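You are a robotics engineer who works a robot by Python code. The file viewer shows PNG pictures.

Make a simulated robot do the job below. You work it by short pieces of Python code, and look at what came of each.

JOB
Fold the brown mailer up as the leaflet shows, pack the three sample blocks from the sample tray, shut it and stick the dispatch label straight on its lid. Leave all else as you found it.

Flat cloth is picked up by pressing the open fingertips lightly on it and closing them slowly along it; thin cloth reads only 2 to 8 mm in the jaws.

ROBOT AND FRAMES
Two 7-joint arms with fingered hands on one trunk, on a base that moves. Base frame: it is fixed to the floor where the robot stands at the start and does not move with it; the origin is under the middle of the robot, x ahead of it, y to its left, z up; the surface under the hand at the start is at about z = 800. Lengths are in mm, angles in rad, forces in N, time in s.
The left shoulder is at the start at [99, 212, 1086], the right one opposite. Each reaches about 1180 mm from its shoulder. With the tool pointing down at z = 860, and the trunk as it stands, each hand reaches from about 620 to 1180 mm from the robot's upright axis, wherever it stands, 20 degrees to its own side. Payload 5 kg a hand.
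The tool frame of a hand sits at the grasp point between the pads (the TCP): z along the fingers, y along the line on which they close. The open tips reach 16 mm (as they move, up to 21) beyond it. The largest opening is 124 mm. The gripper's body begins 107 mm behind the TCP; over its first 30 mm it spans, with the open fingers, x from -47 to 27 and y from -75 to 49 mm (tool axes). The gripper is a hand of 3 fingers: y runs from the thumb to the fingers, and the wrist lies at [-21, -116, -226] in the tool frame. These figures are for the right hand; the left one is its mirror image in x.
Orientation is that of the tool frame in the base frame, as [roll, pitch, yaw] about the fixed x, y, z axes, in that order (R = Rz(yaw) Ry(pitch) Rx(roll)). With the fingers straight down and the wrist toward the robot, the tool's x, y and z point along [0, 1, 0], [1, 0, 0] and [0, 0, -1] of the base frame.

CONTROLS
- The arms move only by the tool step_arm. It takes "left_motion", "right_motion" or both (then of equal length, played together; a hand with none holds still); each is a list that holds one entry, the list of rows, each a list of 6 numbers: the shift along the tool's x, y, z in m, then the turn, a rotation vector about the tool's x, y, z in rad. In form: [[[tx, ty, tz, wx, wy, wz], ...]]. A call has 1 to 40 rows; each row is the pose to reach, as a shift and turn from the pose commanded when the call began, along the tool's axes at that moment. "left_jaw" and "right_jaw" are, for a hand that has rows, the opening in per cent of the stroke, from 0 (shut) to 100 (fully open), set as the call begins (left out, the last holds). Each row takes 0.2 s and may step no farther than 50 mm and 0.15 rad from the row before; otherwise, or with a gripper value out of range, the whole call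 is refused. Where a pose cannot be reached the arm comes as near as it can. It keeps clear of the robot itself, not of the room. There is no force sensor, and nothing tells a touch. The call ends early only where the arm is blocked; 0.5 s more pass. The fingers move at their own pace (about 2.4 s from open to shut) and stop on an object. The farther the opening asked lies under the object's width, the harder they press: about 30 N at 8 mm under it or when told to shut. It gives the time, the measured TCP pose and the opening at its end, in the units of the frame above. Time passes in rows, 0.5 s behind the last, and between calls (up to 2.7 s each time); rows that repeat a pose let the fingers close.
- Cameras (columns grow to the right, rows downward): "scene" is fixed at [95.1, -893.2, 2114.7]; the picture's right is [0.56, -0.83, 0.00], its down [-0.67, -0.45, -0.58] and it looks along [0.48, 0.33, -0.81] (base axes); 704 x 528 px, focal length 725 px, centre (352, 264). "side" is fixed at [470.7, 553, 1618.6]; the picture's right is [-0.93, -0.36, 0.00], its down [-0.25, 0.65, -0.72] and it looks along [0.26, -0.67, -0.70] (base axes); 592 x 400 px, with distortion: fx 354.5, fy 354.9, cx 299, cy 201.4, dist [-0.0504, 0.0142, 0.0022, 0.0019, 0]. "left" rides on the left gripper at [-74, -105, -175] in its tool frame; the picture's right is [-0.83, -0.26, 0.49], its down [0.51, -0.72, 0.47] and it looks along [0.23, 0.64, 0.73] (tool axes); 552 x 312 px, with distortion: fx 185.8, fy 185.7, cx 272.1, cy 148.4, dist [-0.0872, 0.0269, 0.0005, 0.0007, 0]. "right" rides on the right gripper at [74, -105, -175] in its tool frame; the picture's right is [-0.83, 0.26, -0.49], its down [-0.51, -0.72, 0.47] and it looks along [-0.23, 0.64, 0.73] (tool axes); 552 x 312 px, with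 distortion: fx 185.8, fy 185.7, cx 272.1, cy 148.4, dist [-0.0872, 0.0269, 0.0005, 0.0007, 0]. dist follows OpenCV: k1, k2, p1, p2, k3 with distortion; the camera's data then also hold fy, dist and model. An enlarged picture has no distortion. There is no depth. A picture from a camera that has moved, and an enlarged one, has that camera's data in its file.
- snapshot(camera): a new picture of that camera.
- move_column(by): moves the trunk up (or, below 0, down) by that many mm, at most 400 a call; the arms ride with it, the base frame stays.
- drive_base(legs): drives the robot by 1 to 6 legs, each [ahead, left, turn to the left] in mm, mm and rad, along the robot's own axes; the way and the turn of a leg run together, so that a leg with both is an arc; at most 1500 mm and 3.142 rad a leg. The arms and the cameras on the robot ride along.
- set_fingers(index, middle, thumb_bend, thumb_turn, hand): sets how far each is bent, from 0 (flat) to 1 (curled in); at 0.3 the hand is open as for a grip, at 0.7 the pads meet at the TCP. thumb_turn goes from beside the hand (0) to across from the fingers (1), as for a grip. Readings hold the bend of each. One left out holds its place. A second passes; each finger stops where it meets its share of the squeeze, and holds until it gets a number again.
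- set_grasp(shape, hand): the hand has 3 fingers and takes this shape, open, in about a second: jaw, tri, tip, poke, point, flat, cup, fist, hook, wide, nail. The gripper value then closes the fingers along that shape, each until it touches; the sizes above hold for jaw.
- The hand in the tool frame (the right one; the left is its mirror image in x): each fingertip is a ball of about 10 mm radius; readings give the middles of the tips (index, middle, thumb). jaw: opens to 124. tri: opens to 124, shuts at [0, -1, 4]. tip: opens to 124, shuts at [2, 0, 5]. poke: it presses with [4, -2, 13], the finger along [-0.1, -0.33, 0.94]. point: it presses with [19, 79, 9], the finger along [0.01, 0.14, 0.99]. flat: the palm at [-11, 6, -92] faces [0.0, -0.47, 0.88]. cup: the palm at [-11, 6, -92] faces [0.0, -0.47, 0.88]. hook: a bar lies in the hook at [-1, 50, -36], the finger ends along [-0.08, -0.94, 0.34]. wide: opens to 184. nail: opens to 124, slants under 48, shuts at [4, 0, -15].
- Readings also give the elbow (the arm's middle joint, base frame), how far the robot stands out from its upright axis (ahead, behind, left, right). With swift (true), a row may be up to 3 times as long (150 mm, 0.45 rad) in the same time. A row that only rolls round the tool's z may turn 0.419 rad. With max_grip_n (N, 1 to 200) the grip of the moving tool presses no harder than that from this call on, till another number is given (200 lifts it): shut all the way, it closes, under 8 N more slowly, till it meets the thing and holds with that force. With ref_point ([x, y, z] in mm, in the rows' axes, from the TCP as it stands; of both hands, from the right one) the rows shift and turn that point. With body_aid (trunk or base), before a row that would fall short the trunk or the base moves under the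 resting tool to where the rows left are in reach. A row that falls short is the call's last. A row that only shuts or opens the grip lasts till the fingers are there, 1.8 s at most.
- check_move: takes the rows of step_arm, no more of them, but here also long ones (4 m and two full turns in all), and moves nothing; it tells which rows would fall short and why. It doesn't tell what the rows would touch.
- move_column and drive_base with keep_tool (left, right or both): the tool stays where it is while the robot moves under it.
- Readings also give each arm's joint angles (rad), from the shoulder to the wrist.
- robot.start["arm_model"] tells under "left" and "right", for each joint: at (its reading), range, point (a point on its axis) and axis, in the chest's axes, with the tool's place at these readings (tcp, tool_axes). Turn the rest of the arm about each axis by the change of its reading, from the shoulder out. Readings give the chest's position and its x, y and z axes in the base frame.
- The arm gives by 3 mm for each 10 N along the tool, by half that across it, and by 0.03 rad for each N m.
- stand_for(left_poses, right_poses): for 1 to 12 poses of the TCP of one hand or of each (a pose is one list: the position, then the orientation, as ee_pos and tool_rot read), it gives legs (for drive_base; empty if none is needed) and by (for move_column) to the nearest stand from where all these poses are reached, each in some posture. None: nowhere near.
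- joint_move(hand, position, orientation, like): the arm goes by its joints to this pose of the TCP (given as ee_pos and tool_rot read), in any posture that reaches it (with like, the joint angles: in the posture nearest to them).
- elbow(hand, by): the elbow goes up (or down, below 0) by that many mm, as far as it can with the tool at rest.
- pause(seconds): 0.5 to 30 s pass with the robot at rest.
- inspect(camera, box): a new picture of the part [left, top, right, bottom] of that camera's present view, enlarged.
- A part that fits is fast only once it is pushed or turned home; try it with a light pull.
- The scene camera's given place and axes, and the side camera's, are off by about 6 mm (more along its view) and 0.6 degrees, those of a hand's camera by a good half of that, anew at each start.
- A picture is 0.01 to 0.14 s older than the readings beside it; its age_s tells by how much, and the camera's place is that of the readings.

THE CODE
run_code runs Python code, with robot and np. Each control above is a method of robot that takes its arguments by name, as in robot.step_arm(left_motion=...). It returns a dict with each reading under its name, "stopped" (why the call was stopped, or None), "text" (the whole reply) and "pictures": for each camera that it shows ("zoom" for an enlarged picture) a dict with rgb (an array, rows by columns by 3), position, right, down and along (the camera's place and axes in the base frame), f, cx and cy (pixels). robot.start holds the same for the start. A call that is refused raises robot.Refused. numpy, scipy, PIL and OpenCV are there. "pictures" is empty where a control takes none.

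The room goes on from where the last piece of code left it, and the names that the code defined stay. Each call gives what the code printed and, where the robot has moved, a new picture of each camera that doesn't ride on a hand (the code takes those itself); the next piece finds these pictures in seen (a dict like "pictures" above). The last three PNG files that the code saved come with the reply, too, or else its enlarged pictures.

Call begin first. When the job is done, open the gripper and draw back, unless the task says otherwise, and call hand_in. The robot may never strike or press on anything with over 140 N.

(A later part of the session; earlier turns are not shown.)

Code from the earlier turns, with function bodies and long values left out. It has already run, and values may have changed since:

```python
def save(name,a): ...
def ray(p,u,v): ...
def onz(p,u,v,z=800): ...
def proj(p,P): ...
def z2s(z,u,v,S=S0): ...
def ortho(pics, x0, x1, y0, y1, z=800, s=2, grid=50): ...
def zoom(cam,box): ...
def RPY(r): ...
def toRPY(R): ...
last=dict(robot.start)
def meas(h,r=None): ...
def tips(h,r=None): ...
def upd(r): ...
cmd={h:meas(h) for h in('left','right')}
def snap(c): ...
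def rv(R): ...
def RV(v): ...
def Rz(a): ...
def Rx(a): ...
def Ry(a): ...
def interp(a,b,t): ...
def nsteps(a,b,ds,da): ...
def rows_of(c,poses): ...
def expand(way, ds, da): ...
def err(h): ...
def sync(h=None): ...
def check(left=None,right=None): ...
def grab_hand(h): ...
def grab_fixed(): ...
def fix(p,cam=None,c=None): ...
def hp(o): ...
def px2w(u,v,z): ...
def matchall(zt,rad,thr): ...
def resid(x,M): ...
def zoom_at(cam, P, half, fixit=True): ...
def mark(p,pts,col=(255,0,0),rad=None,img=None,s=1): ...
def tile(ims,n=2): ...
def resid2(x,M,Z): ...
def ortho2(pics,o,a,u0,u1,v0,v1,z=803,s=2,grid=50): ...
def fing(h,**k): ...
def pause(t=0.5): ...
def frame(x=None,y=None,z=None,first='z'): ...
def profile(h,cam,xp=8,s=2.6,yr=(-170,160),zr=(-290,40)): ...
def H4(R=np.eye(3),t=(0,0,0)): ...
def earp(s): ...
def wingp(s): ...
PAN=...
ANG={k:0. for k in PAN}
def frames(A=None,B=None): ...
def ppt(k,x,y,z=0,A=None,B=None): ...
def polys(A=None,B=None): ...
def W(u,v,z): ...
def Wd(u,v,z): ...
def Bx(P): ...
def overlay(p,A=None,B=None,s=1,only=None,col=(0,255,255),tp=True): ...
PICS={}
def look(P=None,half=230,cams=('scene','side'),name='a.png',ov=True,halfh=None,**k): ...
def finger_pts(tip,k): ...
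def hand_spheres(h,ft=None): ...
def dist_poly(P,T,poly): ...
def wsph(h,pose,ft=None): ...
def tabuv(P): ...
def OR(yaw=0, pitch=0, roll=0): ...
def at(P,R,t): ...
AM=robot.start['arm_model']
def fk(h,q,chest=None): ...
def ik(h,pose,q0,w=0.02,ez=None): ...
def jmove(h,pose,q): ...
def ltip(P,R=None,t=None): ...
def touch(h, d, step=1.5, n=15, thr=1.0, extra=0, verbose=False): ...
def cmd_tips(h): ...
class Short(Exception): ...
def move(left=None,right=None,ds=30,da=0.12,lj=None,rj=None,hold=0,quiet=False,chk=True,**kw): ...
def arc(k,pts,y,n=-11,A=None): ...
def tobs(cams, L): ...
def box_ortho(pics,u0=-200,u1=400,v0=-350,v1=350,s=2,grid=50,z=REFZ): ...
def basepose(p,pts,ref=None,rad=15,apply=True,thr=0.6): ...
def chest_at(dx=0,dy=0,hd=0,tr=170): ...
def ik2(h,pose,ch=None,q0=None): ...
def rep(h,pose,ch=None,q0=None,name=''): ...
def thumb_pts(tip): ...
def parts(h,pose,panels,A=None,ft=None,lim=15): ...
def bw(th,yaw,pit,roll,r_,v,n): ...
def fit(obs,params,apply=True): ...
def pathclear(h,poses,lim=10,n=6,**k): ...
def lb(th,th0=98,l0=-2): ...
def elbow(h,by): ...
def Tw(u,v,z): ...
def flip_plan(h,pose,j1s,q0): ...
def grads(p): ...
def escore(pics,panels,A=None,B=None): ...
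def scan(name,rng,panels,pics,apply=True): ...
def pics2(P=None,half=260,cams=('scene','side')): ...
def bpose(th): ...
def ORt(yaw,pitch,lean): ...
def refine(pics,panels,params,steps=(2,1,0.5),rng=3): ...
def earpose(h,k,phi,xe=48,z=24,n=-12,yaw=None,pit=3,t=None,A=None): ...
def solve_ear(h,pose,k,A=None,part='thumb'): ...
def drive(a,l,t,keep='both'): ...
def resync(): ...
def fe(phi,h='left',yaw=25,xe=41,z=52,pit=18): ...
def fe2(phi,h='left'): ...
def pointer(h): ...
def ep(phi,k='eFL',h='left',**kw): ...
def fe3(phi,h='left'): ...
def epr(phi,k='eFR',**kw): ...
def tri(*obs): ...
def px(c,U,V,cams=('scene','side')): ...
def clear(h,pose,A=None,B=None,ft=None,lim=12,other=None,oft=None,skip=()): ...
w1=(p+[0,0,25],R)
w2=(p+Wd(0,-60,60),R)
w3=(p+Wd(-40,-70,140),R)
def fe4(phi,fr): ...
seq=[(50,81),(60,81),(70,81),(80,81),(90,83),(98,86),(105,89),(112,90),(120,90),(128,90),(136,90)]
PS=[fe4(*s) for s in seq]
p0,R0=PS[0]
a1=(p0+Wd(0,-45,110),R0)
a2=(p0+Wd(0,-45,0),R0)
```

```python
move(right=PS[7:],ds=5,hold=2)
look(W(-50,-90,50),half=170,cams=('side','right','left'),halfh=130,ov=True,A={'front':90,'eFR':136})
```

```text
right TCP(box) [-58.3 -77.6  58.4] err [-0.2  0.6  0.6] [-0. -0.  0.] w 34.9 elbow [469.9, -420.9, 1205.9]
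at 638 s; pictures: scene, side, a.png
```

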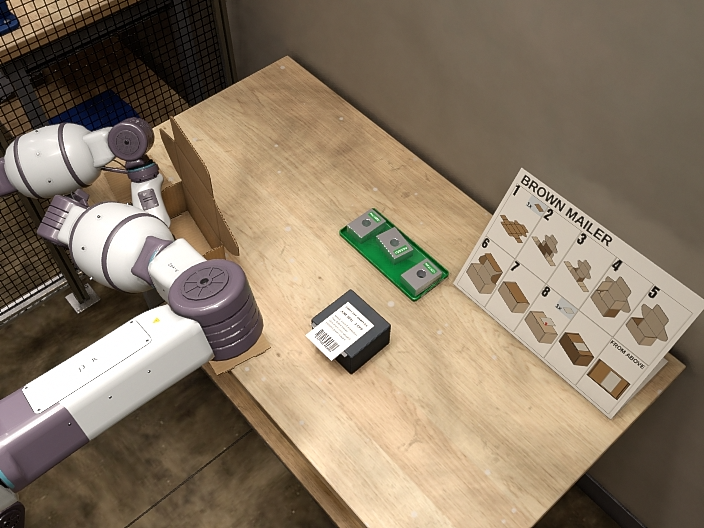

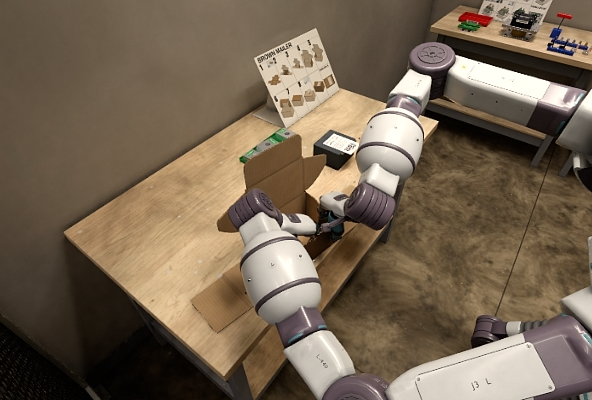

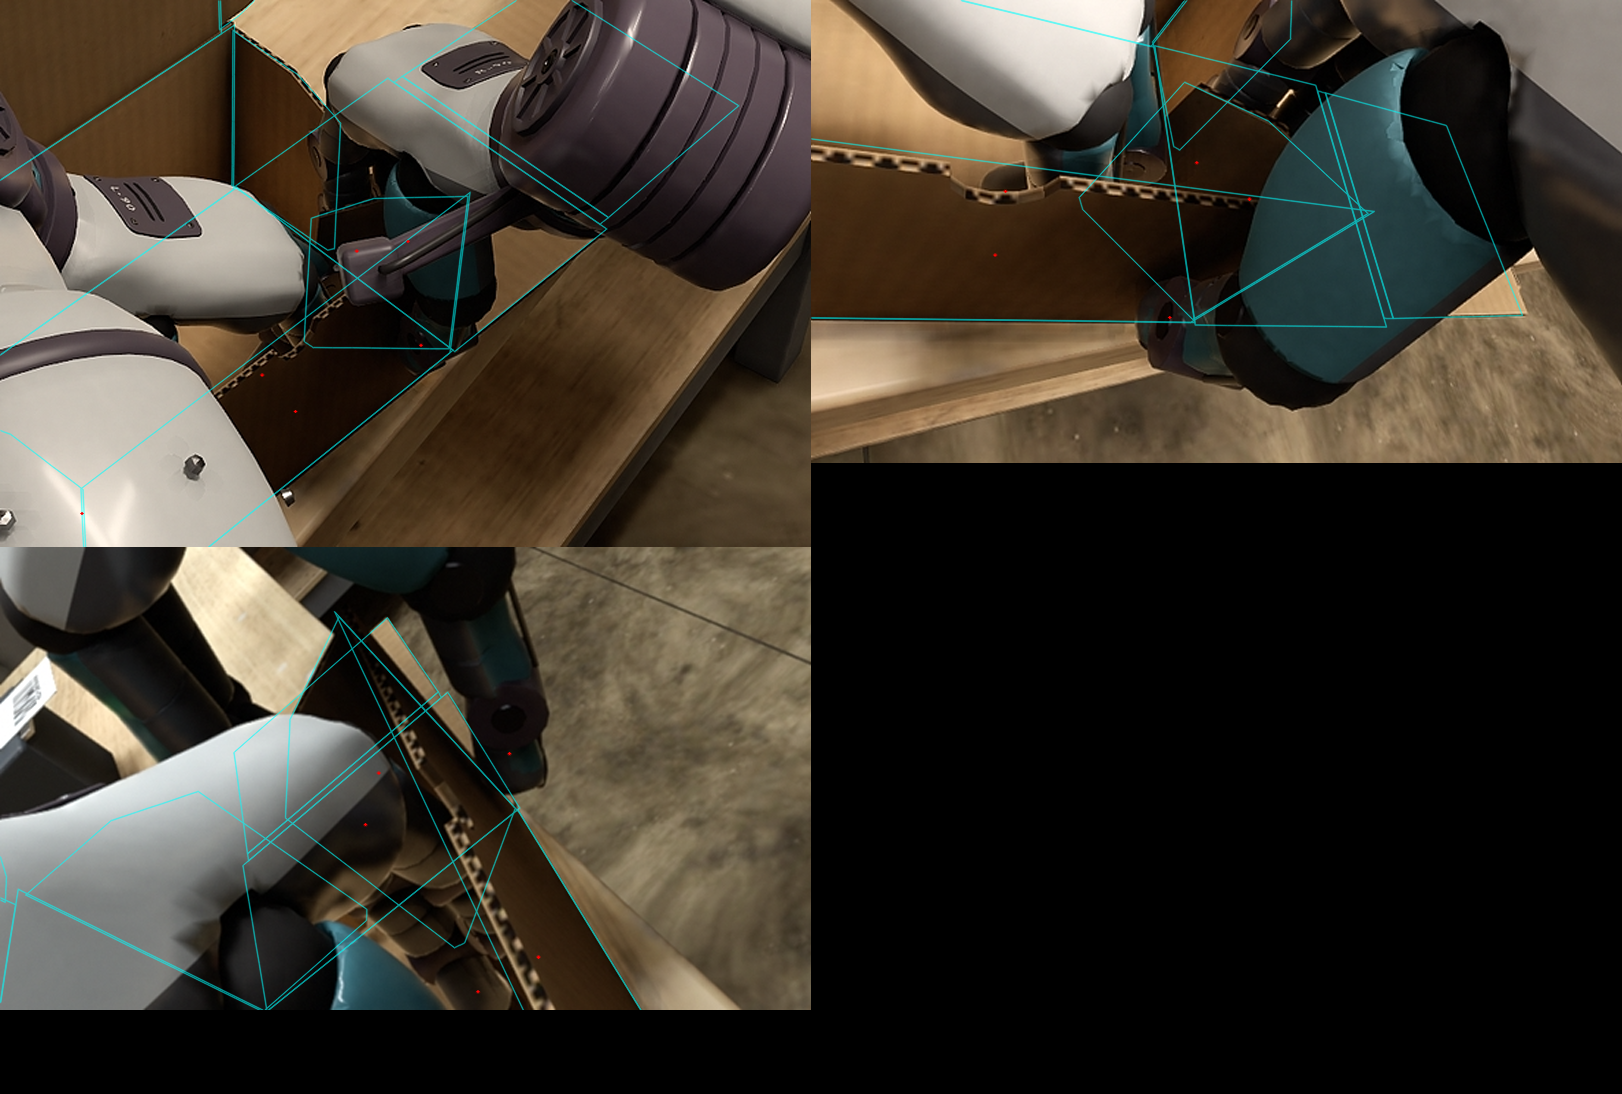

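```python
back=[fe4(*s) for s in [(128,90),(120,90),(110,91),(100,92),(90,91),(80,89),(70,88)]]
p0,R0=back[-1]
move(right=back,ds=6)
move(right=[(p0+Wd(0,-40,0),R0),(p0+Wd(-20,-130,130),R0)],ds=25)
ANG.update(front=88,eFR=88)
look(W(0,-30,50),half=220,cams=('scene','side','right','left'),halfh=200,ov=True)
```

```text
right TCP(box) [ -60.9 -126.4   58.5] err [ 1.1 -0.2 -0.5] [-0. -0. -0.] w 35.0 elbow [453.7, -466.0, 1214.8]
right TCP(box) [ -82.1 -257.6  190.5] err [-0.5 -0.8  1.5] [-0.   -0.01 -0.  ] w 35.9 elbow [355.4, -576.5, 1338.3]
at 644 s; pictures: scene, side, a.png
```

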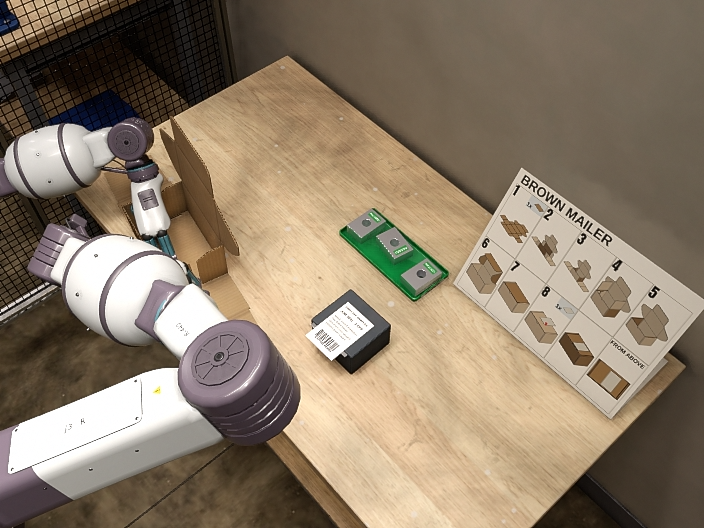

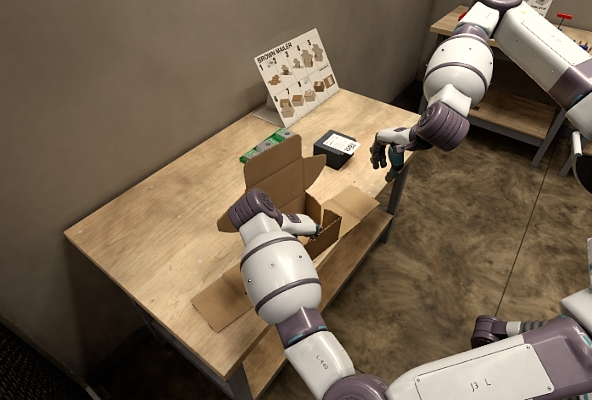

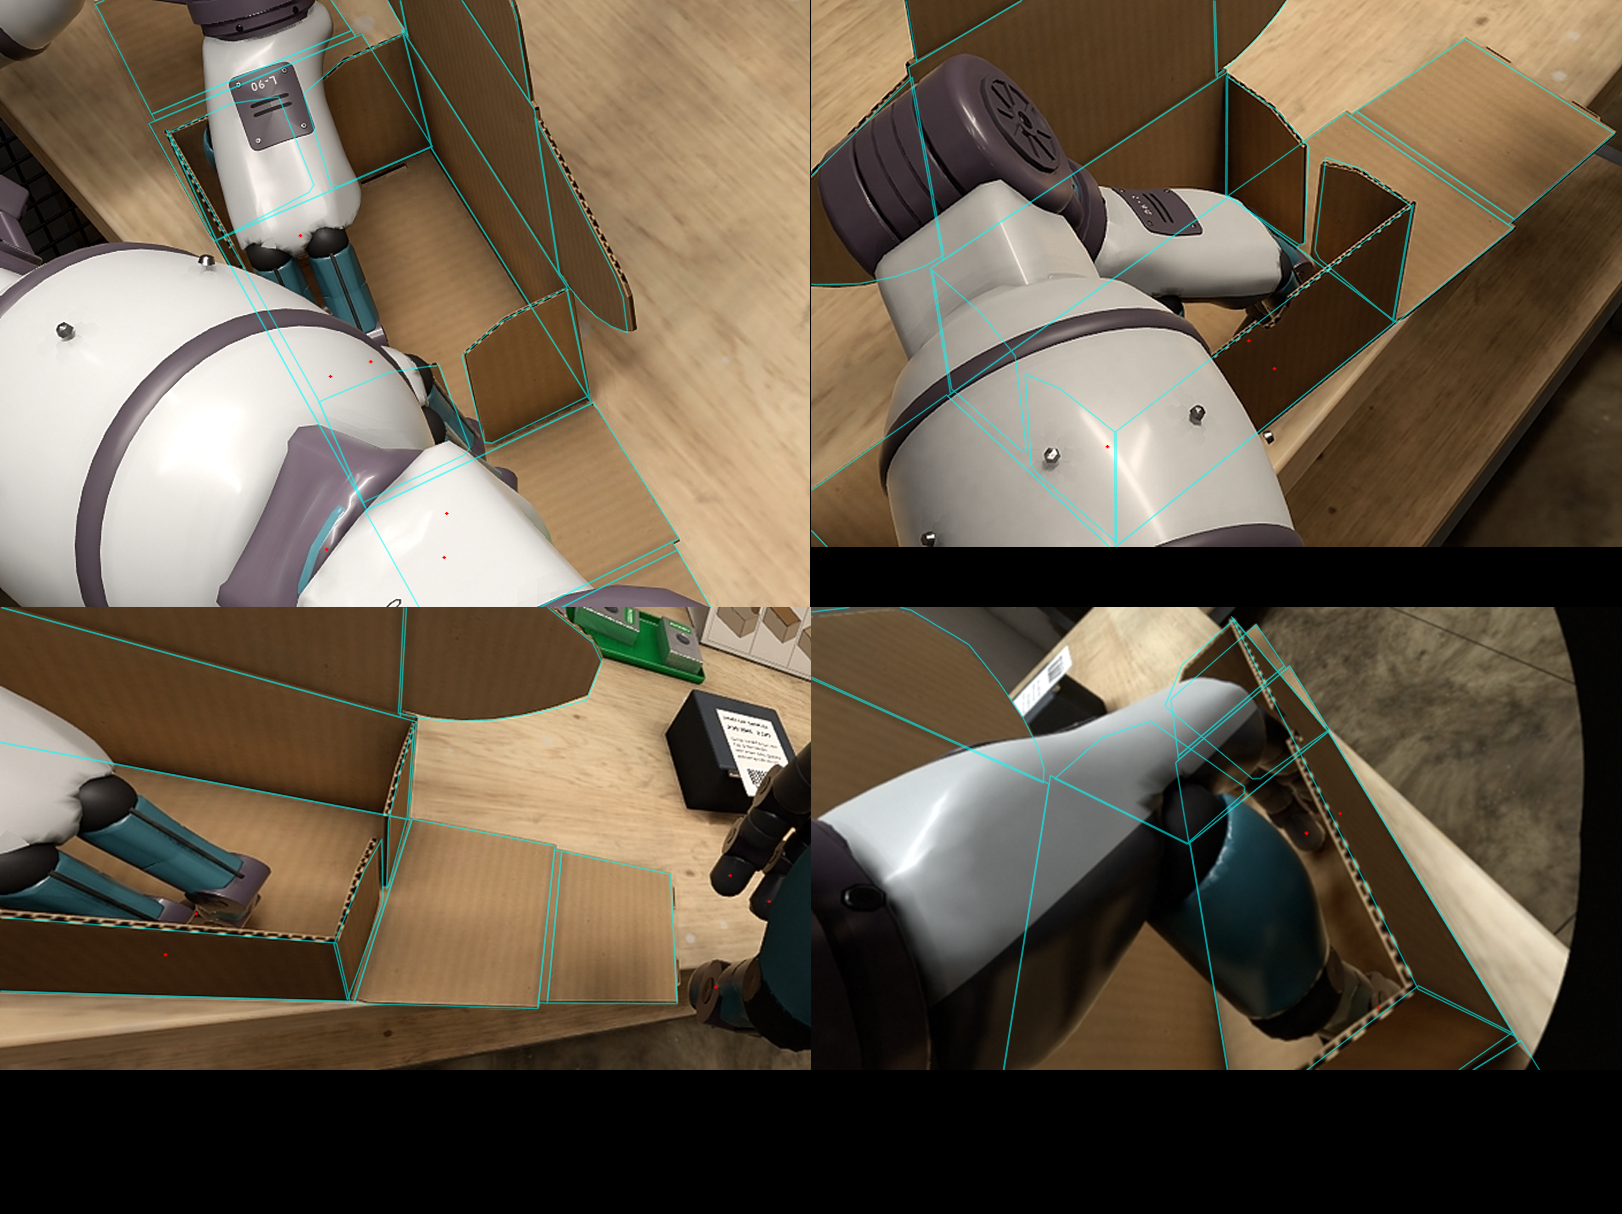

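```python
pics=[PICS[c] for c in ('scene','side','right','left')]
refine(pics,['front','eFR','eBR','oR','iR','back','lid','wR','tuck'],['x','y','a','front','eFR','eBR','back','lid'],steps=(1,0.5))
upd(robot.set_grasp(shape='flat',hand='right')); pause(3)
print(last['right_fingertips'],last['right_bend'])
for v in (-108,-200,-260,-300,-320,-400):
    us=np.linspace(-120,50,171); t=tabuv(np.array([W(u,v,0) for u in us]))[:,0]; print(v,'edge at u',us[np.abs(t+150).argmin()])
print(last['right_joint angles'])
```

```text
{'x': 705.432, 'y': -46.8, 'a': -0.438, 'front': 87.5, 'eFR': 90.5, 'eBR': 88.5, 'back': 89.0, 'lid': -2.461}
[[15.8, 117.5, -29.7], [-14.9, 131.1, -24.8], [51.6, 69.1, -58.0]] [0.01, 0.0, 0.7, 0.0]
-108 edge at u -73.0
-200 edge at u -56.0
-260 edge at u -46.0
-300 edge at u -38.0
-320 edge at u -35.0
-400 edge at u -20.0
[2.487, 0.66, -1.963, 2.365, 1.189, -1.775, 2.374]
at 648 s; pictures: scene, side
```

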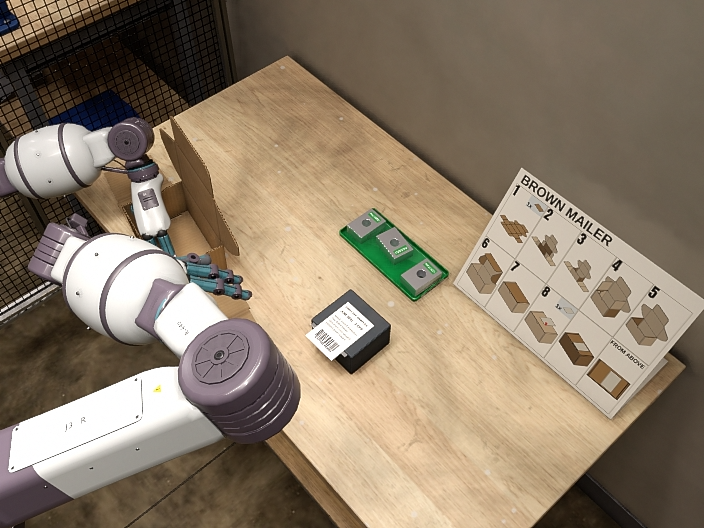

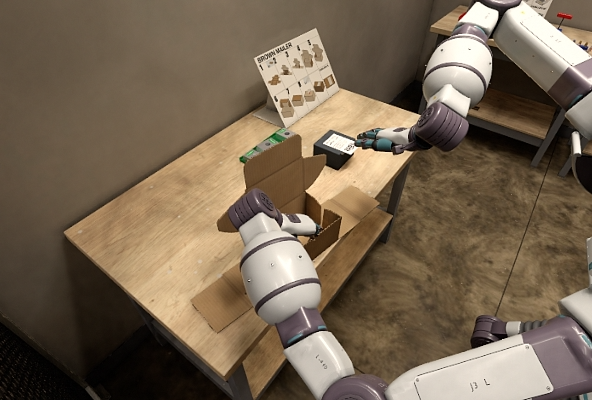

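```python
TM=np.array([-14.9,131.1,-24.8])
def fl(u,v,z,yaw,pit): return at(W(u,v,z),OR(yaw,pit,0),TM)
def flo(th,x=88,u=-12,yaw=85,pit=20,n=-11.5):
    P=ppt('oR',x,u,n,A={'oR':th}); return at(P,OR(yaw,pit,0),TM)
print(Bx(ppt('oR',88,-12,-11.5,A={'oR':30})))
app=[fl(-90,-350,120,60,20),fl(-85,-350,-13,60,20),fl(-54,-305,-13,60,20)]
lift=[fl(-54,-305,16,60,20),fl(-40,-285,26,65,20),fl(-20,-250,34,75,20)]
arc=[flo(t) for t in (27,35,45,55,65,75,85,90)]
pathclear('right',app,lim=8)
for ps in app[-1:]+lift: print(np.round(Bx(ps[0])),clear('right',ps,A={'oR':60},lim=12))
for t,ps in zip((27,35,45,55,65,75,85,90),arc): print(t,np.round(Bx(ps[0]+ps[1]@TM)),clear('right',ps,A={'oR':t},lim=12,other=cmd['left']))
print(check(right=app+lift+arc))
```

```text
[ -12.   -189.96   35.34]
right path: ['2.0.5 iR:middle3:7', '2.0.7 iR:middle3:4', '2.0.8 iR:middle3:-0', '2.1.0 iR:middle3:-4 TABLE:middle3:6']
[-124. -397.  -81.] TABLE:middle3:6
[-124. -397.  -52.] 
[-102. -383.  -42.] 
[ -64. -357.  -34.] 
27 [ -12. -192.   31.] oR:middle3:1 sR:middle3:2 iR:middle3:2
35 [ -12. -187.   42.] oR:middle3:1 sR:middle3:4 iR:middle3:5
45 [ -12. -178.   55.] oR:middle3:1 sR:middle3:6 iR:middle3:8
55 [ -12. -168.   67.] oR:middle3:1 sR:middle3:8 iR:middle3:11
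65 [ -12. -156.   76.] oR:middle3:1 sR:middle3:9
75 [ -12. -142.   83.] oR:middle3:1 sR:middle3:9
85 [ -12. -127.   88.] eFR:middle3:12 oR:middle3:1 sR:middle3:9
90 [ -12. -119.   89.] eFR:middle3:4 eBR:middle3:11 oR:middle3:1 sR:middle3:9
right hand would fall short: row 1, 2, 3, 4, 5, 6, 7 (row 1: joint 4 at its end (1 is at the shoulder); short by 203.0 mm and 1.222 rad; another posture of the arm reaches the last pose; with body_aid the robot looks for a place from which the rows are in reach)
right fingertips at the last pose, as now bent (base frame): [[610.0, -147.0, 890.0], [644.0, -150.0, 889.0], [552.0, -177.0, 899.0]]
at 648 s; pictures: scene, side
```

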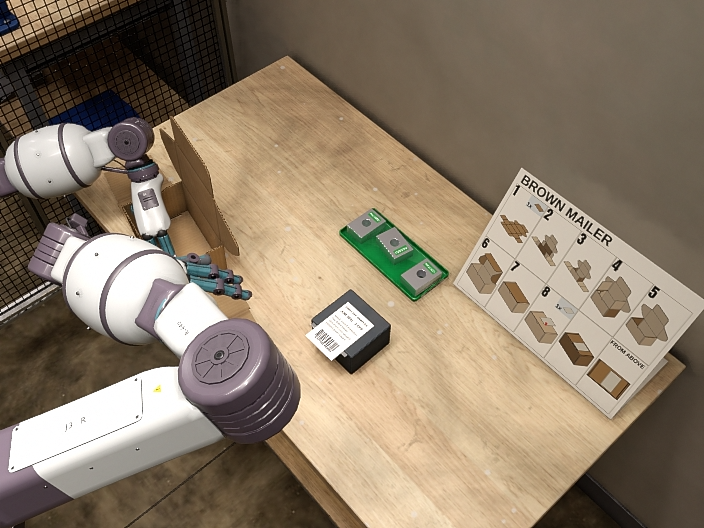

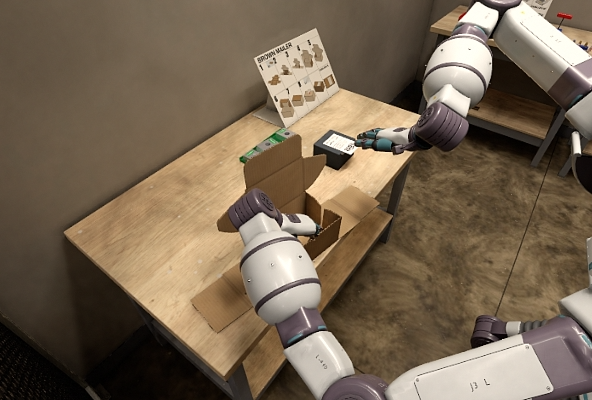

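```python
def chest_at(a,l,t,dz=0):
    x,y,hd=last['robot x, y, heading']; cp=np.array(last['chest position']); CA=np.array(last['chest axes']).T
    o=np.array([x,y,0]); o2=o+Rz(hd)@np.array([a,l,0])
    return (o2+Rz(t)@(cp-o)+[0,0,dz], Rz(t)@CA)
print(AM['right']['range'])
def roll(side,beta,xf=60,zt=52,u=-5,th=90,squeeze=0,pit=None,w=None):
    # jaw pose: thumb outside the outer wall, fingers on the inner wall; returns pose and tip distance
    o,s,i=('oR','sR','iR') if side=='R' else ('oL','sL','iL'); sg=1 if side=='R' else -1
    A={o:th,s:beta/2,i:beta/2}
    F=Bx(ppt(i,xf,0,-11.3,A=A)); T=np.array([0,-sg*119.3,zt])
    if pit is None:
        d=F-T; w=np.hypot(d[1],d[2]); pit=np.degrees(np.arctan2(d[2],sg*d[1]))
    R=OR(90*sg,pit,0); return at(W(u,F[1],F[2]),R,[0,w/2,4]),w,pit
for b in (90,110,135,160,180): ps,w,pit=roll('R',b); print(b,Bx(ps[0]).round(),round(w),round(pit))
test={'app':app[1],'under':app[2],'arc35':arc[1],'arc90':arc[-1],'r55':roll('R',0,th=55,pit=42,w=98)[0],'r30':roll('R',30,pit=42,w=98)[0],'r90':roll('R',90)[0],'r180':roll('R',180)[0]}
for st in [(-100,0,0),(-150,0,0),(-120,-60,-0.2)]:
    ch=chest_at(*st); print(st); q=np.array([1.4,0.6,-0.9,1.5,0,-1.2,0.]) ; q=np.array(last['right_joint angles'])
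    rep('left',cmd['left'],ch)
    for k,ps in test.items(): q=rep('right',ps,ch,q,k)
```

```text
[[-1.15192, 2.96706], [-0.40143, 2.56563], [-2.56563, 2.56563], [0.03491, 2.51327], [-2.86234, 2.86234], [-2.00713, 2.00713], [-3.00197, 3.00197]]
90 [ -5. -84.  89.] 102 42
110 [ -5. -83.  79.] 90 31
135 [ -5. -87.  66.] 71 17
160 [ -5. -95.  57.] 48 2
180 [  -5. -104.   53.] 29 -13
(-100, 0, 0)
         l e0 [ 1.67  0.5  -1.12  1.12  1.78 -1.56 -1.5 ] elb [-437.  194.  233.] wr [  2. 136. 233.]
app      r e0 [ 0.95  1.41 -1.11  2.13  0.45 -0.13  0.62] elb [-422. -949.  307.] wr [-230. -614.   91.]
under    r e0 [ 0.82  1.26 -0.87  2.08  0.85 -0.28  0.18] elb [-415. -926.  240.] wr [-199. -569.   91.]
arc35    r e0 [ 1.2   0.98 -0.92  1.75  1.81 -0.73 -0.88] elb [-316. -824.  187.] wr [ -32. -487.  147.]
arc90    r e0 [ 1.17  0.82 -0.75  1.78  1.56 -0.88 -0.66] elb [-301. -767.  140.] wr [ -32. -420.  193.]
r55      r e0 [ 1.13  0.84 -0.6   1.66  2.15 -0.86 -1.16] elb [-314. -781.  139.] wr [  16. -491.  194.]
r30      r e0 [ 1.3   0.67 -0.75  1.63  1.96 -0.76 -0.96] elb [-260. -697.  139.] wr [  16. -362.  229.]
r90      r e0 [ 1.34  0.63 -0.89  1.55  2.05 -0.66 -1.09] elb [-250. -674.  139.] wr [  16. -322.  178.]
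r180     r e0 [ 1.81  0.48 -1.34  1.43  1.45 -1.23 -0.35] elb [-161. -571.  284.] wr [  16. -165.  299.]
(-150, 0, 0)
         l e0 [ 1.73  0.38 -1.12  0.85  1.76 -1.61 -1.63] elb [-441.  137.  251.] wr [  2. 135. 233.]
app      r e0 [ 1.22  1.35 -1.33  2.04  0.78 -0.13  0.34] elb [-436. -946.  299.] wr [-230. -614.   91.]
under    r e0 [ 1.04  1.21 -1.04  1.98  1.   -0.28  0.07] elb [-427. -919.  236.] wr [-199. -569.   91.]
arc35    r e0 [ 1.25  0.89 -0.9   1.61  1.82 -0.8  -0.93] elb [-340. -804.  173.] wr [ -32. -487.  147.]
arc90    r e0 [ 1.27  0.76 -0.8   1.63  1.62 -0.9  -0.74] elb [-322. -752.  148.] wr [ -32. -420.  193.]
r55      r e0 [ 1.22  0.76 -0.63  1.51  2.14 -0.92 -1.19] elb [-333. -758.  139.] wr [  16. -491.  194.]
r30      r e0 [ 1.35  0.58 -0.72  1.47  1.96 -0.84 -1.03] elb [-290. -670.  139.] wr [  16. -362.  229.]
r90      r e0 [ 1.38  0.54 -0.85  1.38  2.06 -0.75 -1.15] elb [-283. -646.  139.] wr [  16. -322.  178.]
r180     r e0 [ 1.82  0.4  -1.32  1.24  1.47 -1.25 -0.47] elb [-205. -549.  286.] wr [  16. -165.  299.]
(-120, -60, -0.2)
         l e0 [ 1.54  0.8  -0.95  1.19  1.8  -1.6  -1.55] elb [-440.  166.  232.] wr [  2. 135. 233.]
app      r e0 [ 1.43  1.08 -1.52  2.07  0.59 -0.3   0.5 ] elb [-410. -989.  242.] wr [-230. -614.   91.]
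under    r e0 [ 1.21  0.93 -1.2   2.    0.82 -0.46  0.18] elb [-413. -949.  166.] wr [-199. -569.   91.]
arc35    r e0 [ 1.37  0.62 -1.05  1.61  1.64 -0.82 -0.79] elb [-318. -825.  141.] wr [ -32. -487.  147.]
arc90    r e0 [ 1.41  0.51 -1.02  1.61  1.51 -0.87 -0.64] elb [-292. -774.  140.] wr [ -32. -420.  193.]
r55      r e0 [ 1.38  0.54 -0.9   1.51  2.09 -0.82 -1.14] elb [-302. -794.  139.] wr [  16. -491.  194.]
r30      r e0 [ 1.47  0.34 -0.95  1.43  1.92 -0.76 -0.99] elb [-262. -697.  148.] wr [  16. -362.  229.]
r90      r e0 [ 1.47  0.27 -1.02  1.32  1.99 -0.7  -1.11] elb [-262. -664.  139.] wr [  16. -322.  178.]
r180     r e0 [ 1.86  0.07 -1.4   1.12  1.47 -1.23 -0.45] elb [-198. -553.  293.] wr [  16. -165.  299.]
at 648 s; pictures: none, as the robot has not moved
```

```python
def sweep_clear(h,pose,ft,side='R'):
    C,Rr,N=wsph(h,pose,ft); B_=Bx(C); sg=1 if side=='R' else -1
    d=np.hypot(sg*B_[:,1]+102,B_[:,2]-104)-108; du=np.abs(B_[:,0])-64
    d=np.where(du>0,np.hypot(np.maximum(d,0),du),d)-Rr; return d.min()
def minclear(h,pose,ft,pans,A=None):
    C,Rr,N=wsph(h,pose,ft); T=frames(A); return min((dist_poly(C,T[k],PAN[k][3])-Rr-1.2).min() for k in pans)
ftL=np.array([[-8,12,5],[16,12,5],[0,-13,4.]])
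res=[]
for yaw in (-90,-70,-55,-40,-25,-10):
  for pit in (-10,0,10):
    def neg(x):
        ps=(W(x[0],x[1],15),OR(yaw,pit,0)); return -min(minclear('left',ps,ftL,['front','back','lid','wL','eFL','eBL']),sweep_clear('left',ps,ftL))
    best=min(((neg((u,v)),u,v) for u in range(-30,40,6) for v in range(30,80,6)))
    res.append((best,yaw,pit)); print(yaw,pit,np.round(best,1))
```

```text
-90 -10 [  8.9 -30.   66. ]
-90 0 [ 3.9  0.  54. ]
-90 10 [  4.1 -24.   36. ]
-70 -10 [  4.9 -30.   66. ]
-70 0 [  0.9 -18.   54. ]
-70 10 [-1.3 18.  42. ]
-55 -10 [-0.6  6.  66. ]
-55 0 [ -2.6 -18.   54. ]
-55 10 [-5.2  0.  42. ]
-40 -10 [ -9.3 -12.   66. ]
-40 0 [-8.7  6.  60. ]
-40 10 [-13.2  12.   48. ]
-25 -10 [ -9.1 -12.   72. ]
-25 0 [-12.9   0.   54. ]
-25 10 [-11.4  12.   60. ]
-10 -10 [ -8.8 -12.   54. ]
-10 0 [-11.4   0.   60. ]
-10 10 [-11.7  18.   54. ]
at 648 s; pictures: none, as the robot has not moved
```

```python
p,R=cmd['left']
u1=(p+[0,0,25],R); u2=(p+Wd(12,0,25),R); u3=(p+Wd(12,0,150),R)
pathclear('left',[u1,u2,u3],lim=4)
move(left=[u1,u2,u3],ds=15)
move(left=cmd['left'],lj=3,hold=6)
drive(-100,0,0,'both')
print(last['left_fingertips'],last['left_joint angles'],last['right_joint angles'])
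look(W(0,0,50),half=220,cams=('scene','side','right','left'),halfh=200,ov=True)
```

```text
left path: ['0.0.2 base:index3:-5 TABLE:index3:-3', '0.0.3 base:index3:-1 TABLE:index3:1', '0.0.5 base:index3:3']
left TCP(box) [-23.5  22.9 158.1] err [-0.2 -1.   0.6] [-0.   -0.01  0.  ] w 79.9 elbow [470.6, 353.5, 1030.4]
left TCP(box) [-23.4  23.2 158. ] err [ 0.  -0.8  0.5] [-0.   -0.01  0.  ] w 3.2 elbow [467.5, 352.5, 1029.4]
None [-136.5, -36.8, -0.117] [ 1.14 -1.64 -0.6 ] [ 2.48 -1.22 -1.18]
[[-9.8, 11.1, 5.5], [14.9, 10.9, 5.0], [-0.1, -13.1, 4.1]] [1.742, 0.445, -0.885, 1.148, 1.702, -1.789, -1.347] [2.468, 0.632, -1.979, 2.128, 1.14, -1.677, 2.187]
at 658 s; pictures: scene, side, a.png
```

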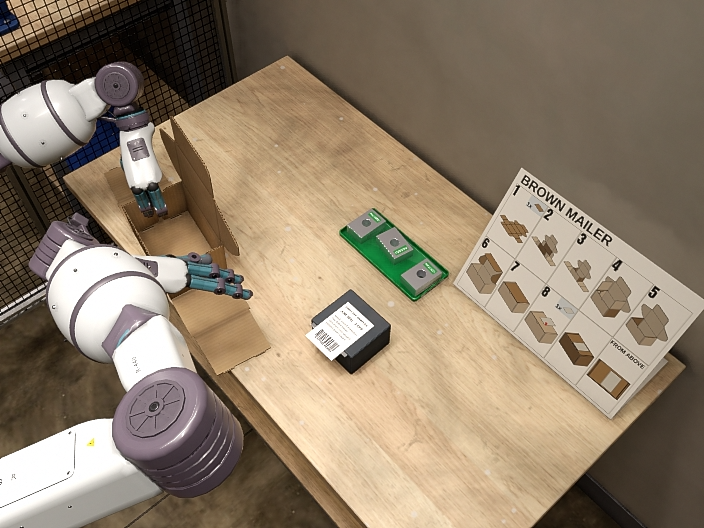

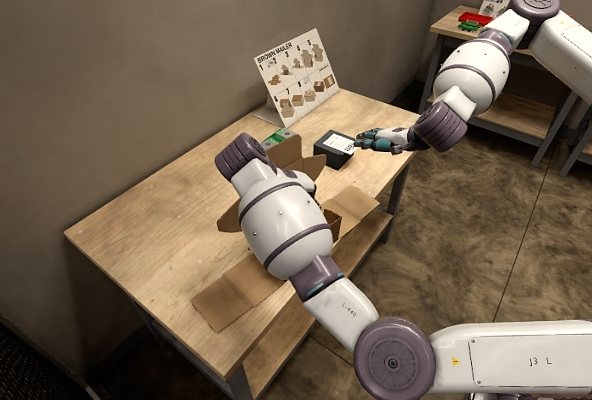

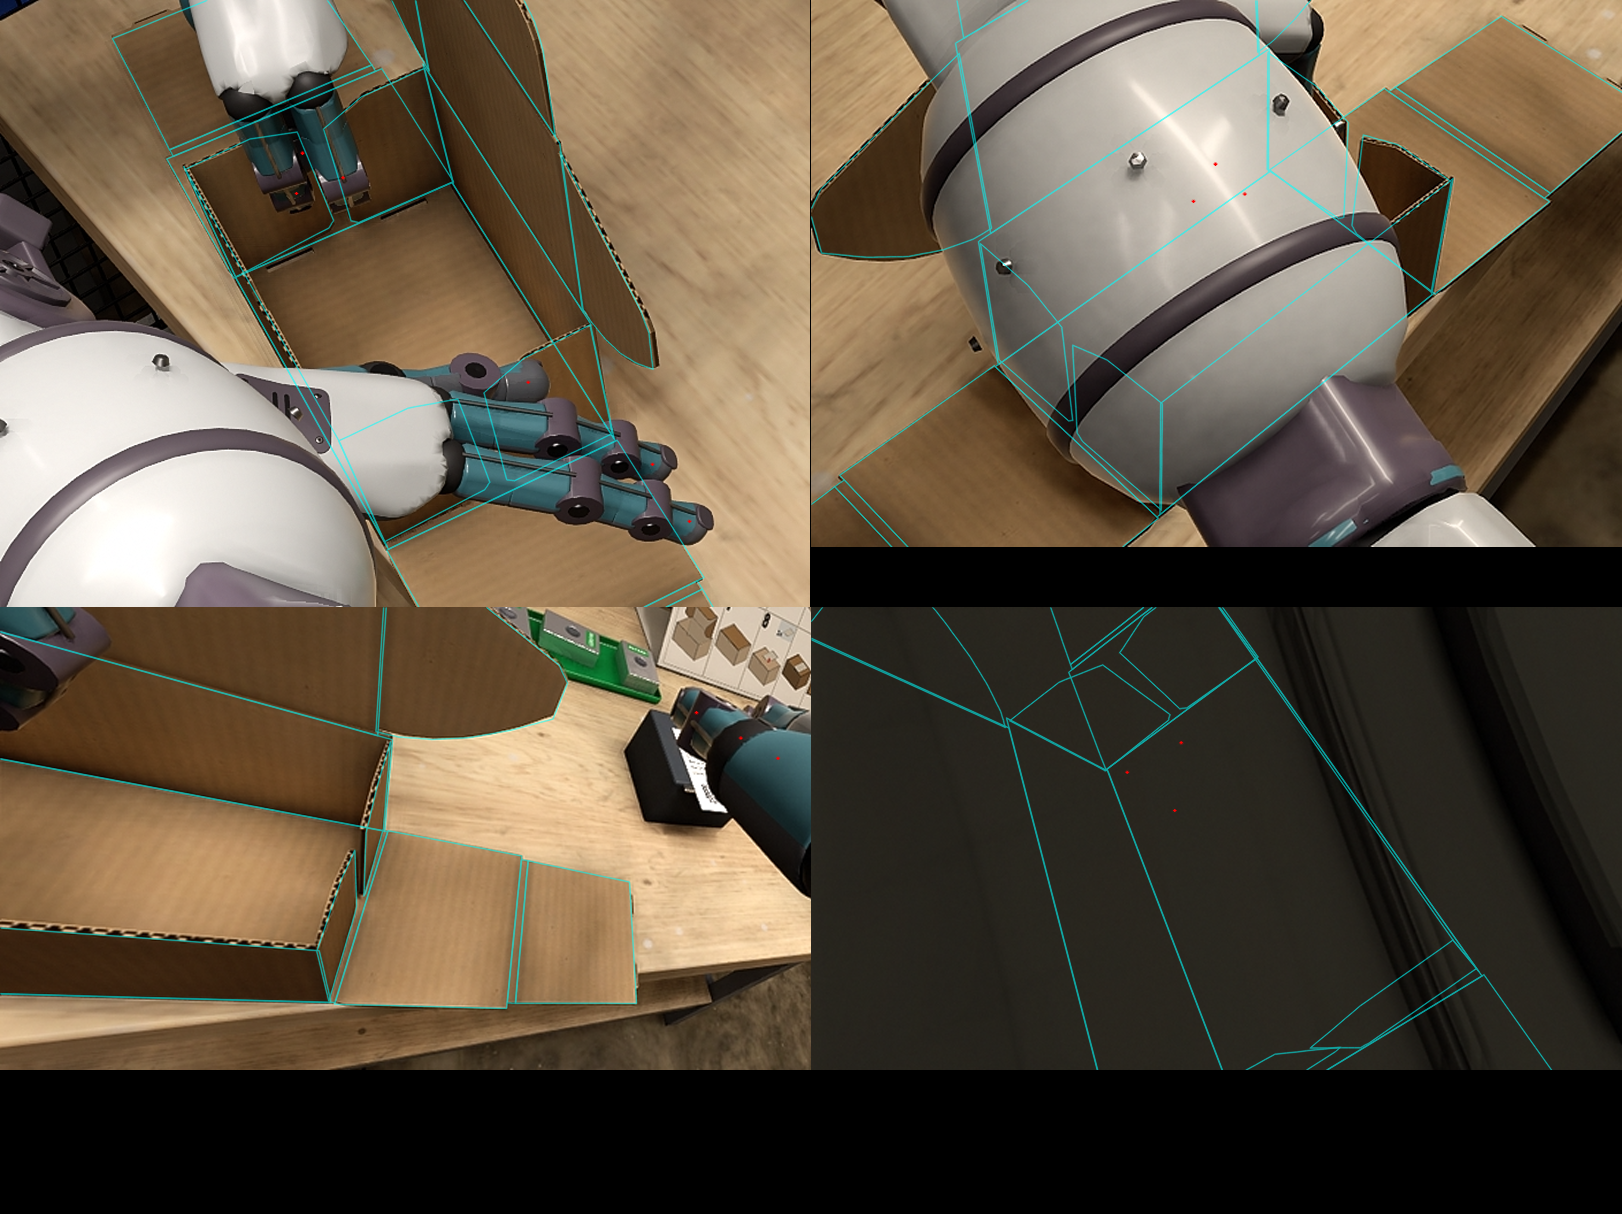

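```python
RH=OR(-28,0,0)
h1=(W(-10,50,160),RH); h2=(W(0,55,110),RH); h3=(W(0,55,22),RH)
pathclear('left',[h1,h2,h3],lim=8)
move(left=[h1,h2,h3],ds=20)
touch('left',[0,0,-1],step=2,n=8,verbose=True)
print(check(right=app+lift+arc))
```

```text
left path: ['2.1.0 base:index3:4 TABLE:index3:6']
left TCP(box) [-1.8 56.4 21. ] err [-1.1  2.  -1. ] [-0.    0.01  0.  ] w 3.2 elbow [334.3, 384.0, 979.9]
[ 0. 55. 20.] [0. 0. 0.] 0.4
[ 0. 55. 18.] [0.   0.   1.56] 2.1
left touch: tips [[5.6, 41.8, 14.7], [17.0, 63.7, 15.0], [-11.2, 62.2, 17.5]] give [0.   0.   1.56] lag [0.63 0.5  2.1 ]
every row is in reach
right fingertips at the last pose, as now bent (base frame): [[610.0, -147.0, 890.0], [644.0, -150.0, 889.0], [552.0, -177.0, 900.0]]
at 663 s; pictures: scene, side
```

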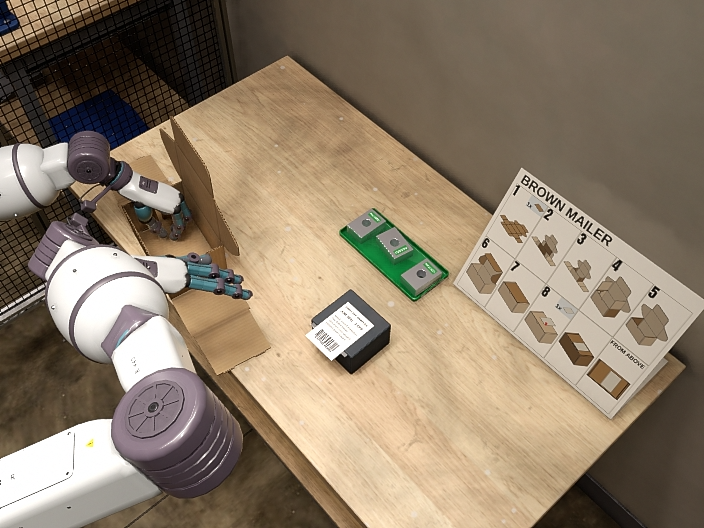

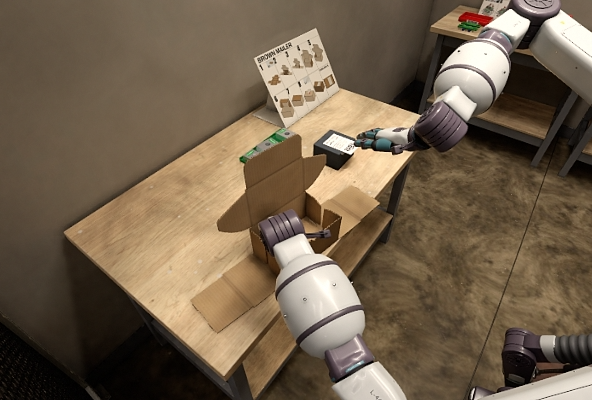

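```python
move(left=(W(0,55,11),RH),ds=3)
print(last['left_fingertips'])
pathclear('right',app[:2],lim=15)
move(right=app[:2],ds=25)
print(Bx(tips('right')).round(1),last['right_joint angles'])
look(W(-40,-280,0),half=130,cams=('scene','side'),ov=True)
```

```text
left TCP(box) [-0.  53.7 19.4] err [-0.6 -1.2  8.4] [-0.01  0.    0.  ] w 3.6 elbow [335.6, 379.1, 978.3]
[[-7.5, 10.7, 4.4], [15.6, 11.4, 4.5], [0.6, -9.6, 3.0]]
right path: clear
right TCP(box) [-156.2 -441.4  -81.1] err [-0.6  0.9  0. ] [ 0.   -0.   -0.01] w 118.9 elbow [-54.3, -729.0, 1134.0]
[[-119.3 -347.1  -12.6]
 [ -85.5 -350.1  -12.6]
 [-178.  -376.7   -2.7]] [1.534, 1.429, -1.738, 2.14, -0.229, -0.122, 1.36]
at 669 s; pictures: scene, side, a.png
```

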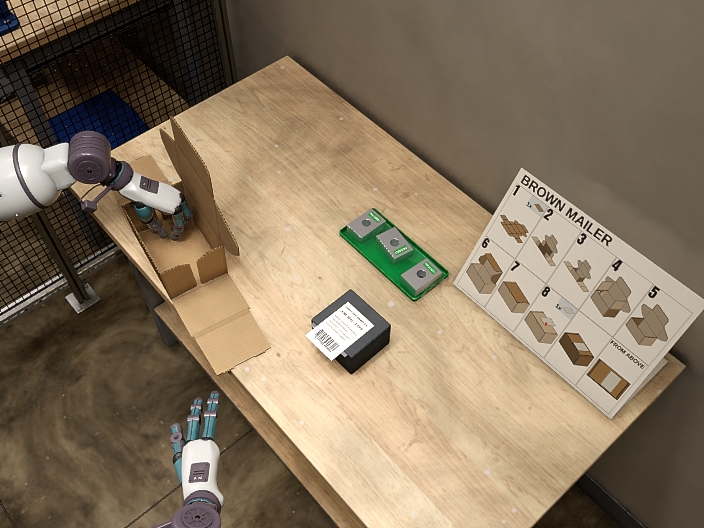

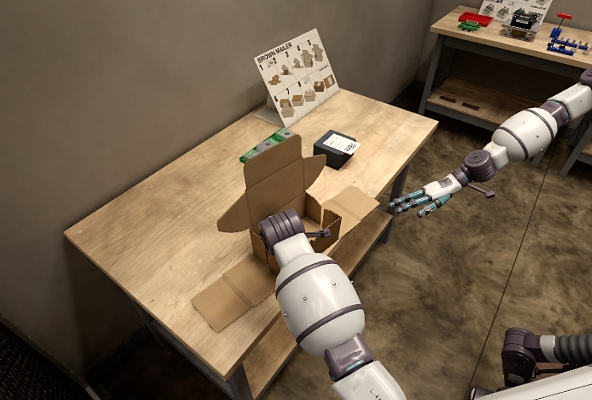

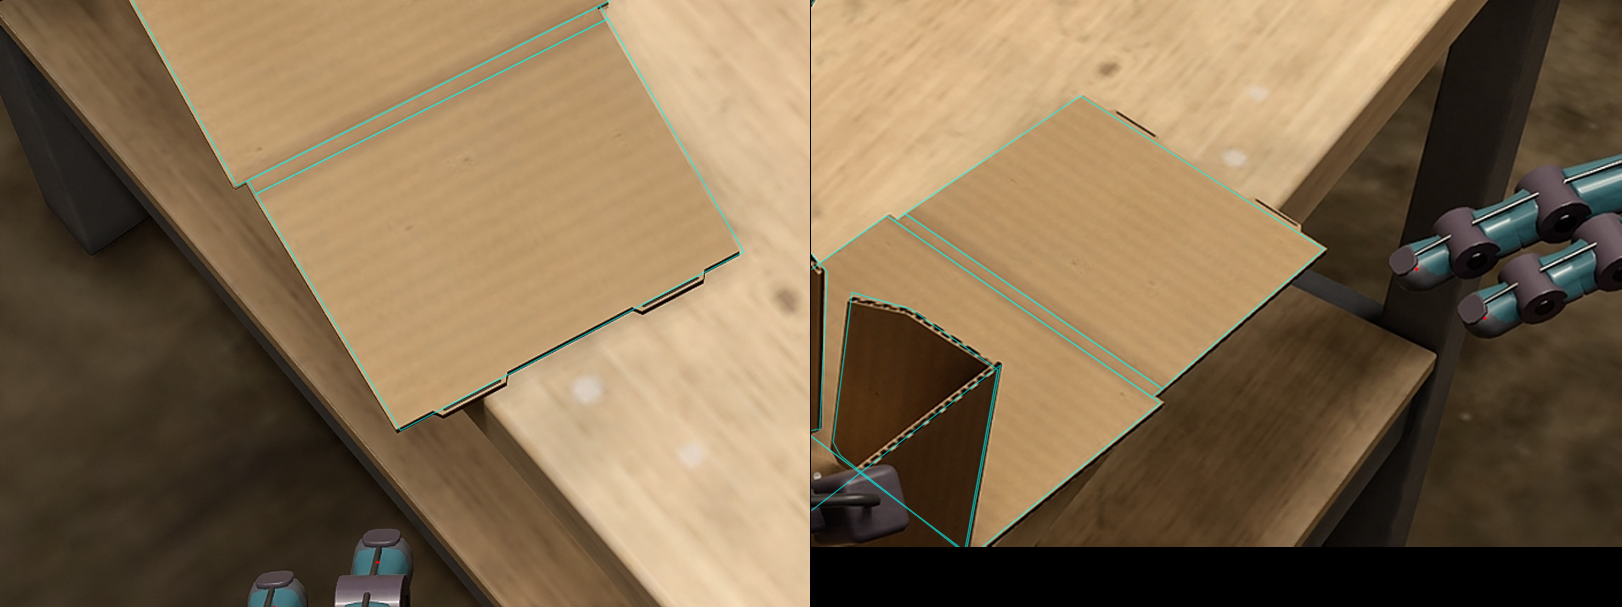

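```python
move(right=[fl(-75,-330,-19,60,20),fl(-54,-303,-19,60,20)],ds=10)
move(right=[fl(-54,-303,18,60,20),fl(-35,-297,45,65,20),fl(-20,-275,85,72,20)],ds=10)
print(Bx(tips('right')).round(1))
look(W(-10,-200,60),half=200,cams=('scene','side'),ov=True,A={'oR':30,'sR':5,'iR':5})
```

```text
right TCP(box) [-122.9 -394.2  -88.1] err [ 1.5  0.1 -1. ] [ 0. -0. -0.] w 118.9 elbow [1.6, -723.5, 1117.0]
right TCP(box) [ -69.2 -379.1   16.8] err [ 0.5  0.2 -0.1] [-0. -0. -0.] w 118.9 elbow [75.8, -705.9, 1251.2]
[[ -53.3 -278.9   85. ]
 [ -19.2 -274.6   84. ]
 [-104.5 -320.2   94.8]]
at 674 s; pictures: scene, side, a.png
```

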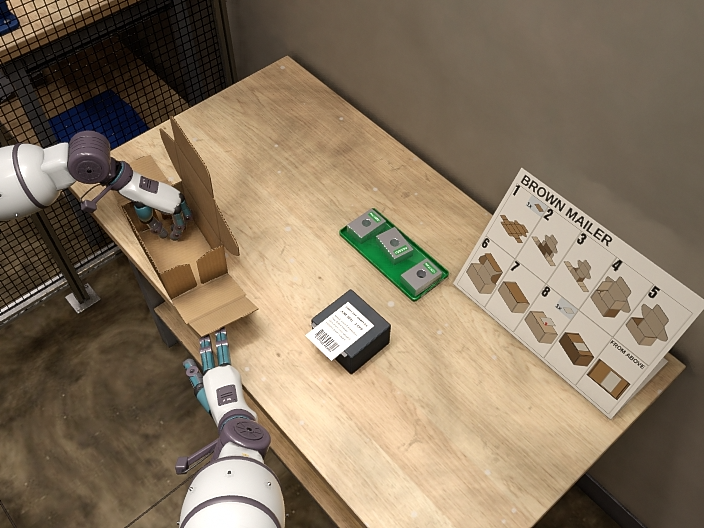

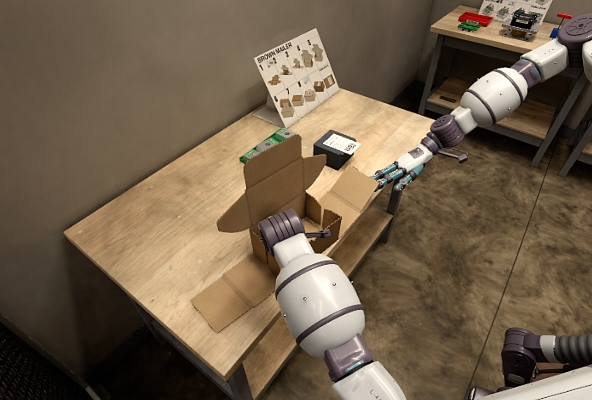

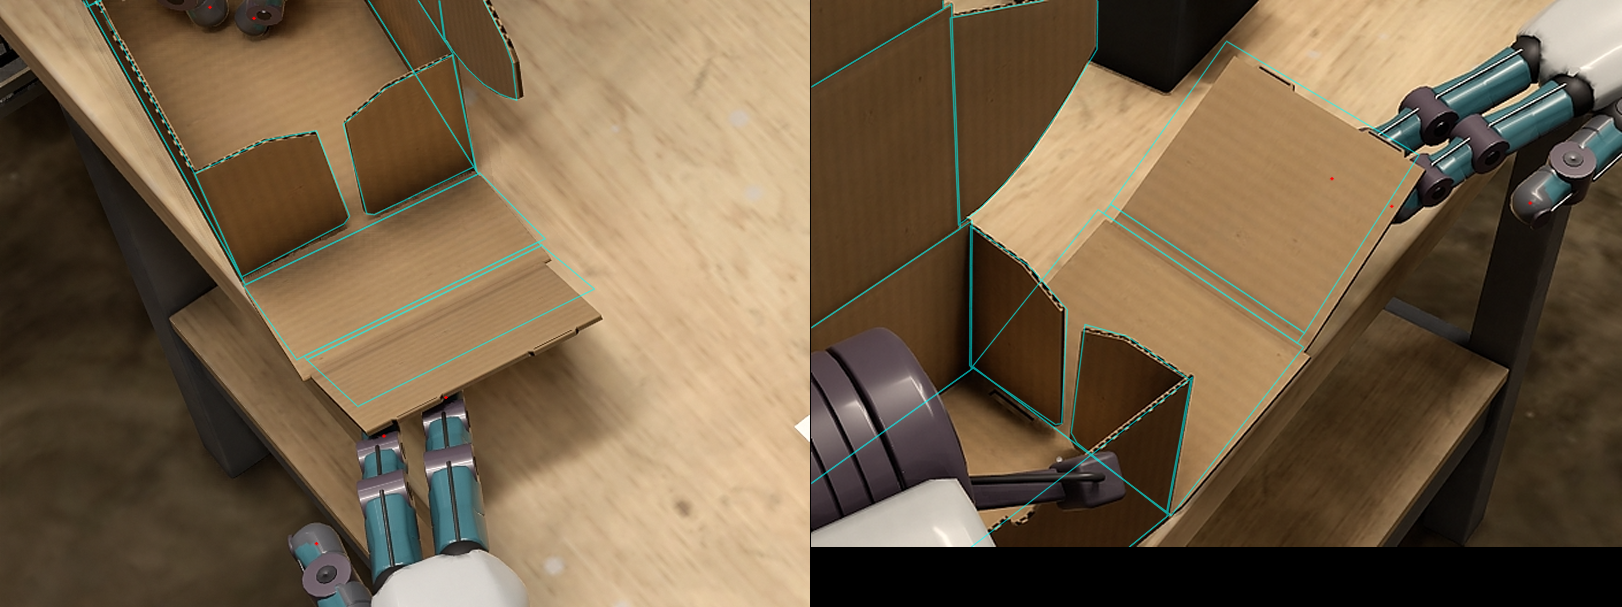

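```python
move(right=[fl(-12,-235,100,78,20),fl(-12,-190,92,82,20),flo(65),flo(73),flo(80)],ds=10)
print(Bx(tips('right')).round(1))
look(W(0,-120,100),half=170,cams=('scene','side','right','left'),halfh=170,ov=True,A={'oR':80})
```

```text
right TCP(box) [ -34.2 -246.9   26.2] err [ 2.7 -0.5  8.4] [ 0.04 -0.04 -0.  ] w 118.9 elbow [195.0, -643.9, 1238.4]
[[ -42.1 -149.3   99.3]
 [ -10.4 -136.4  105.3]
 [ -82.8 -201.5  106. ]]
at 678 s; pictures: scene, side, a.png
```

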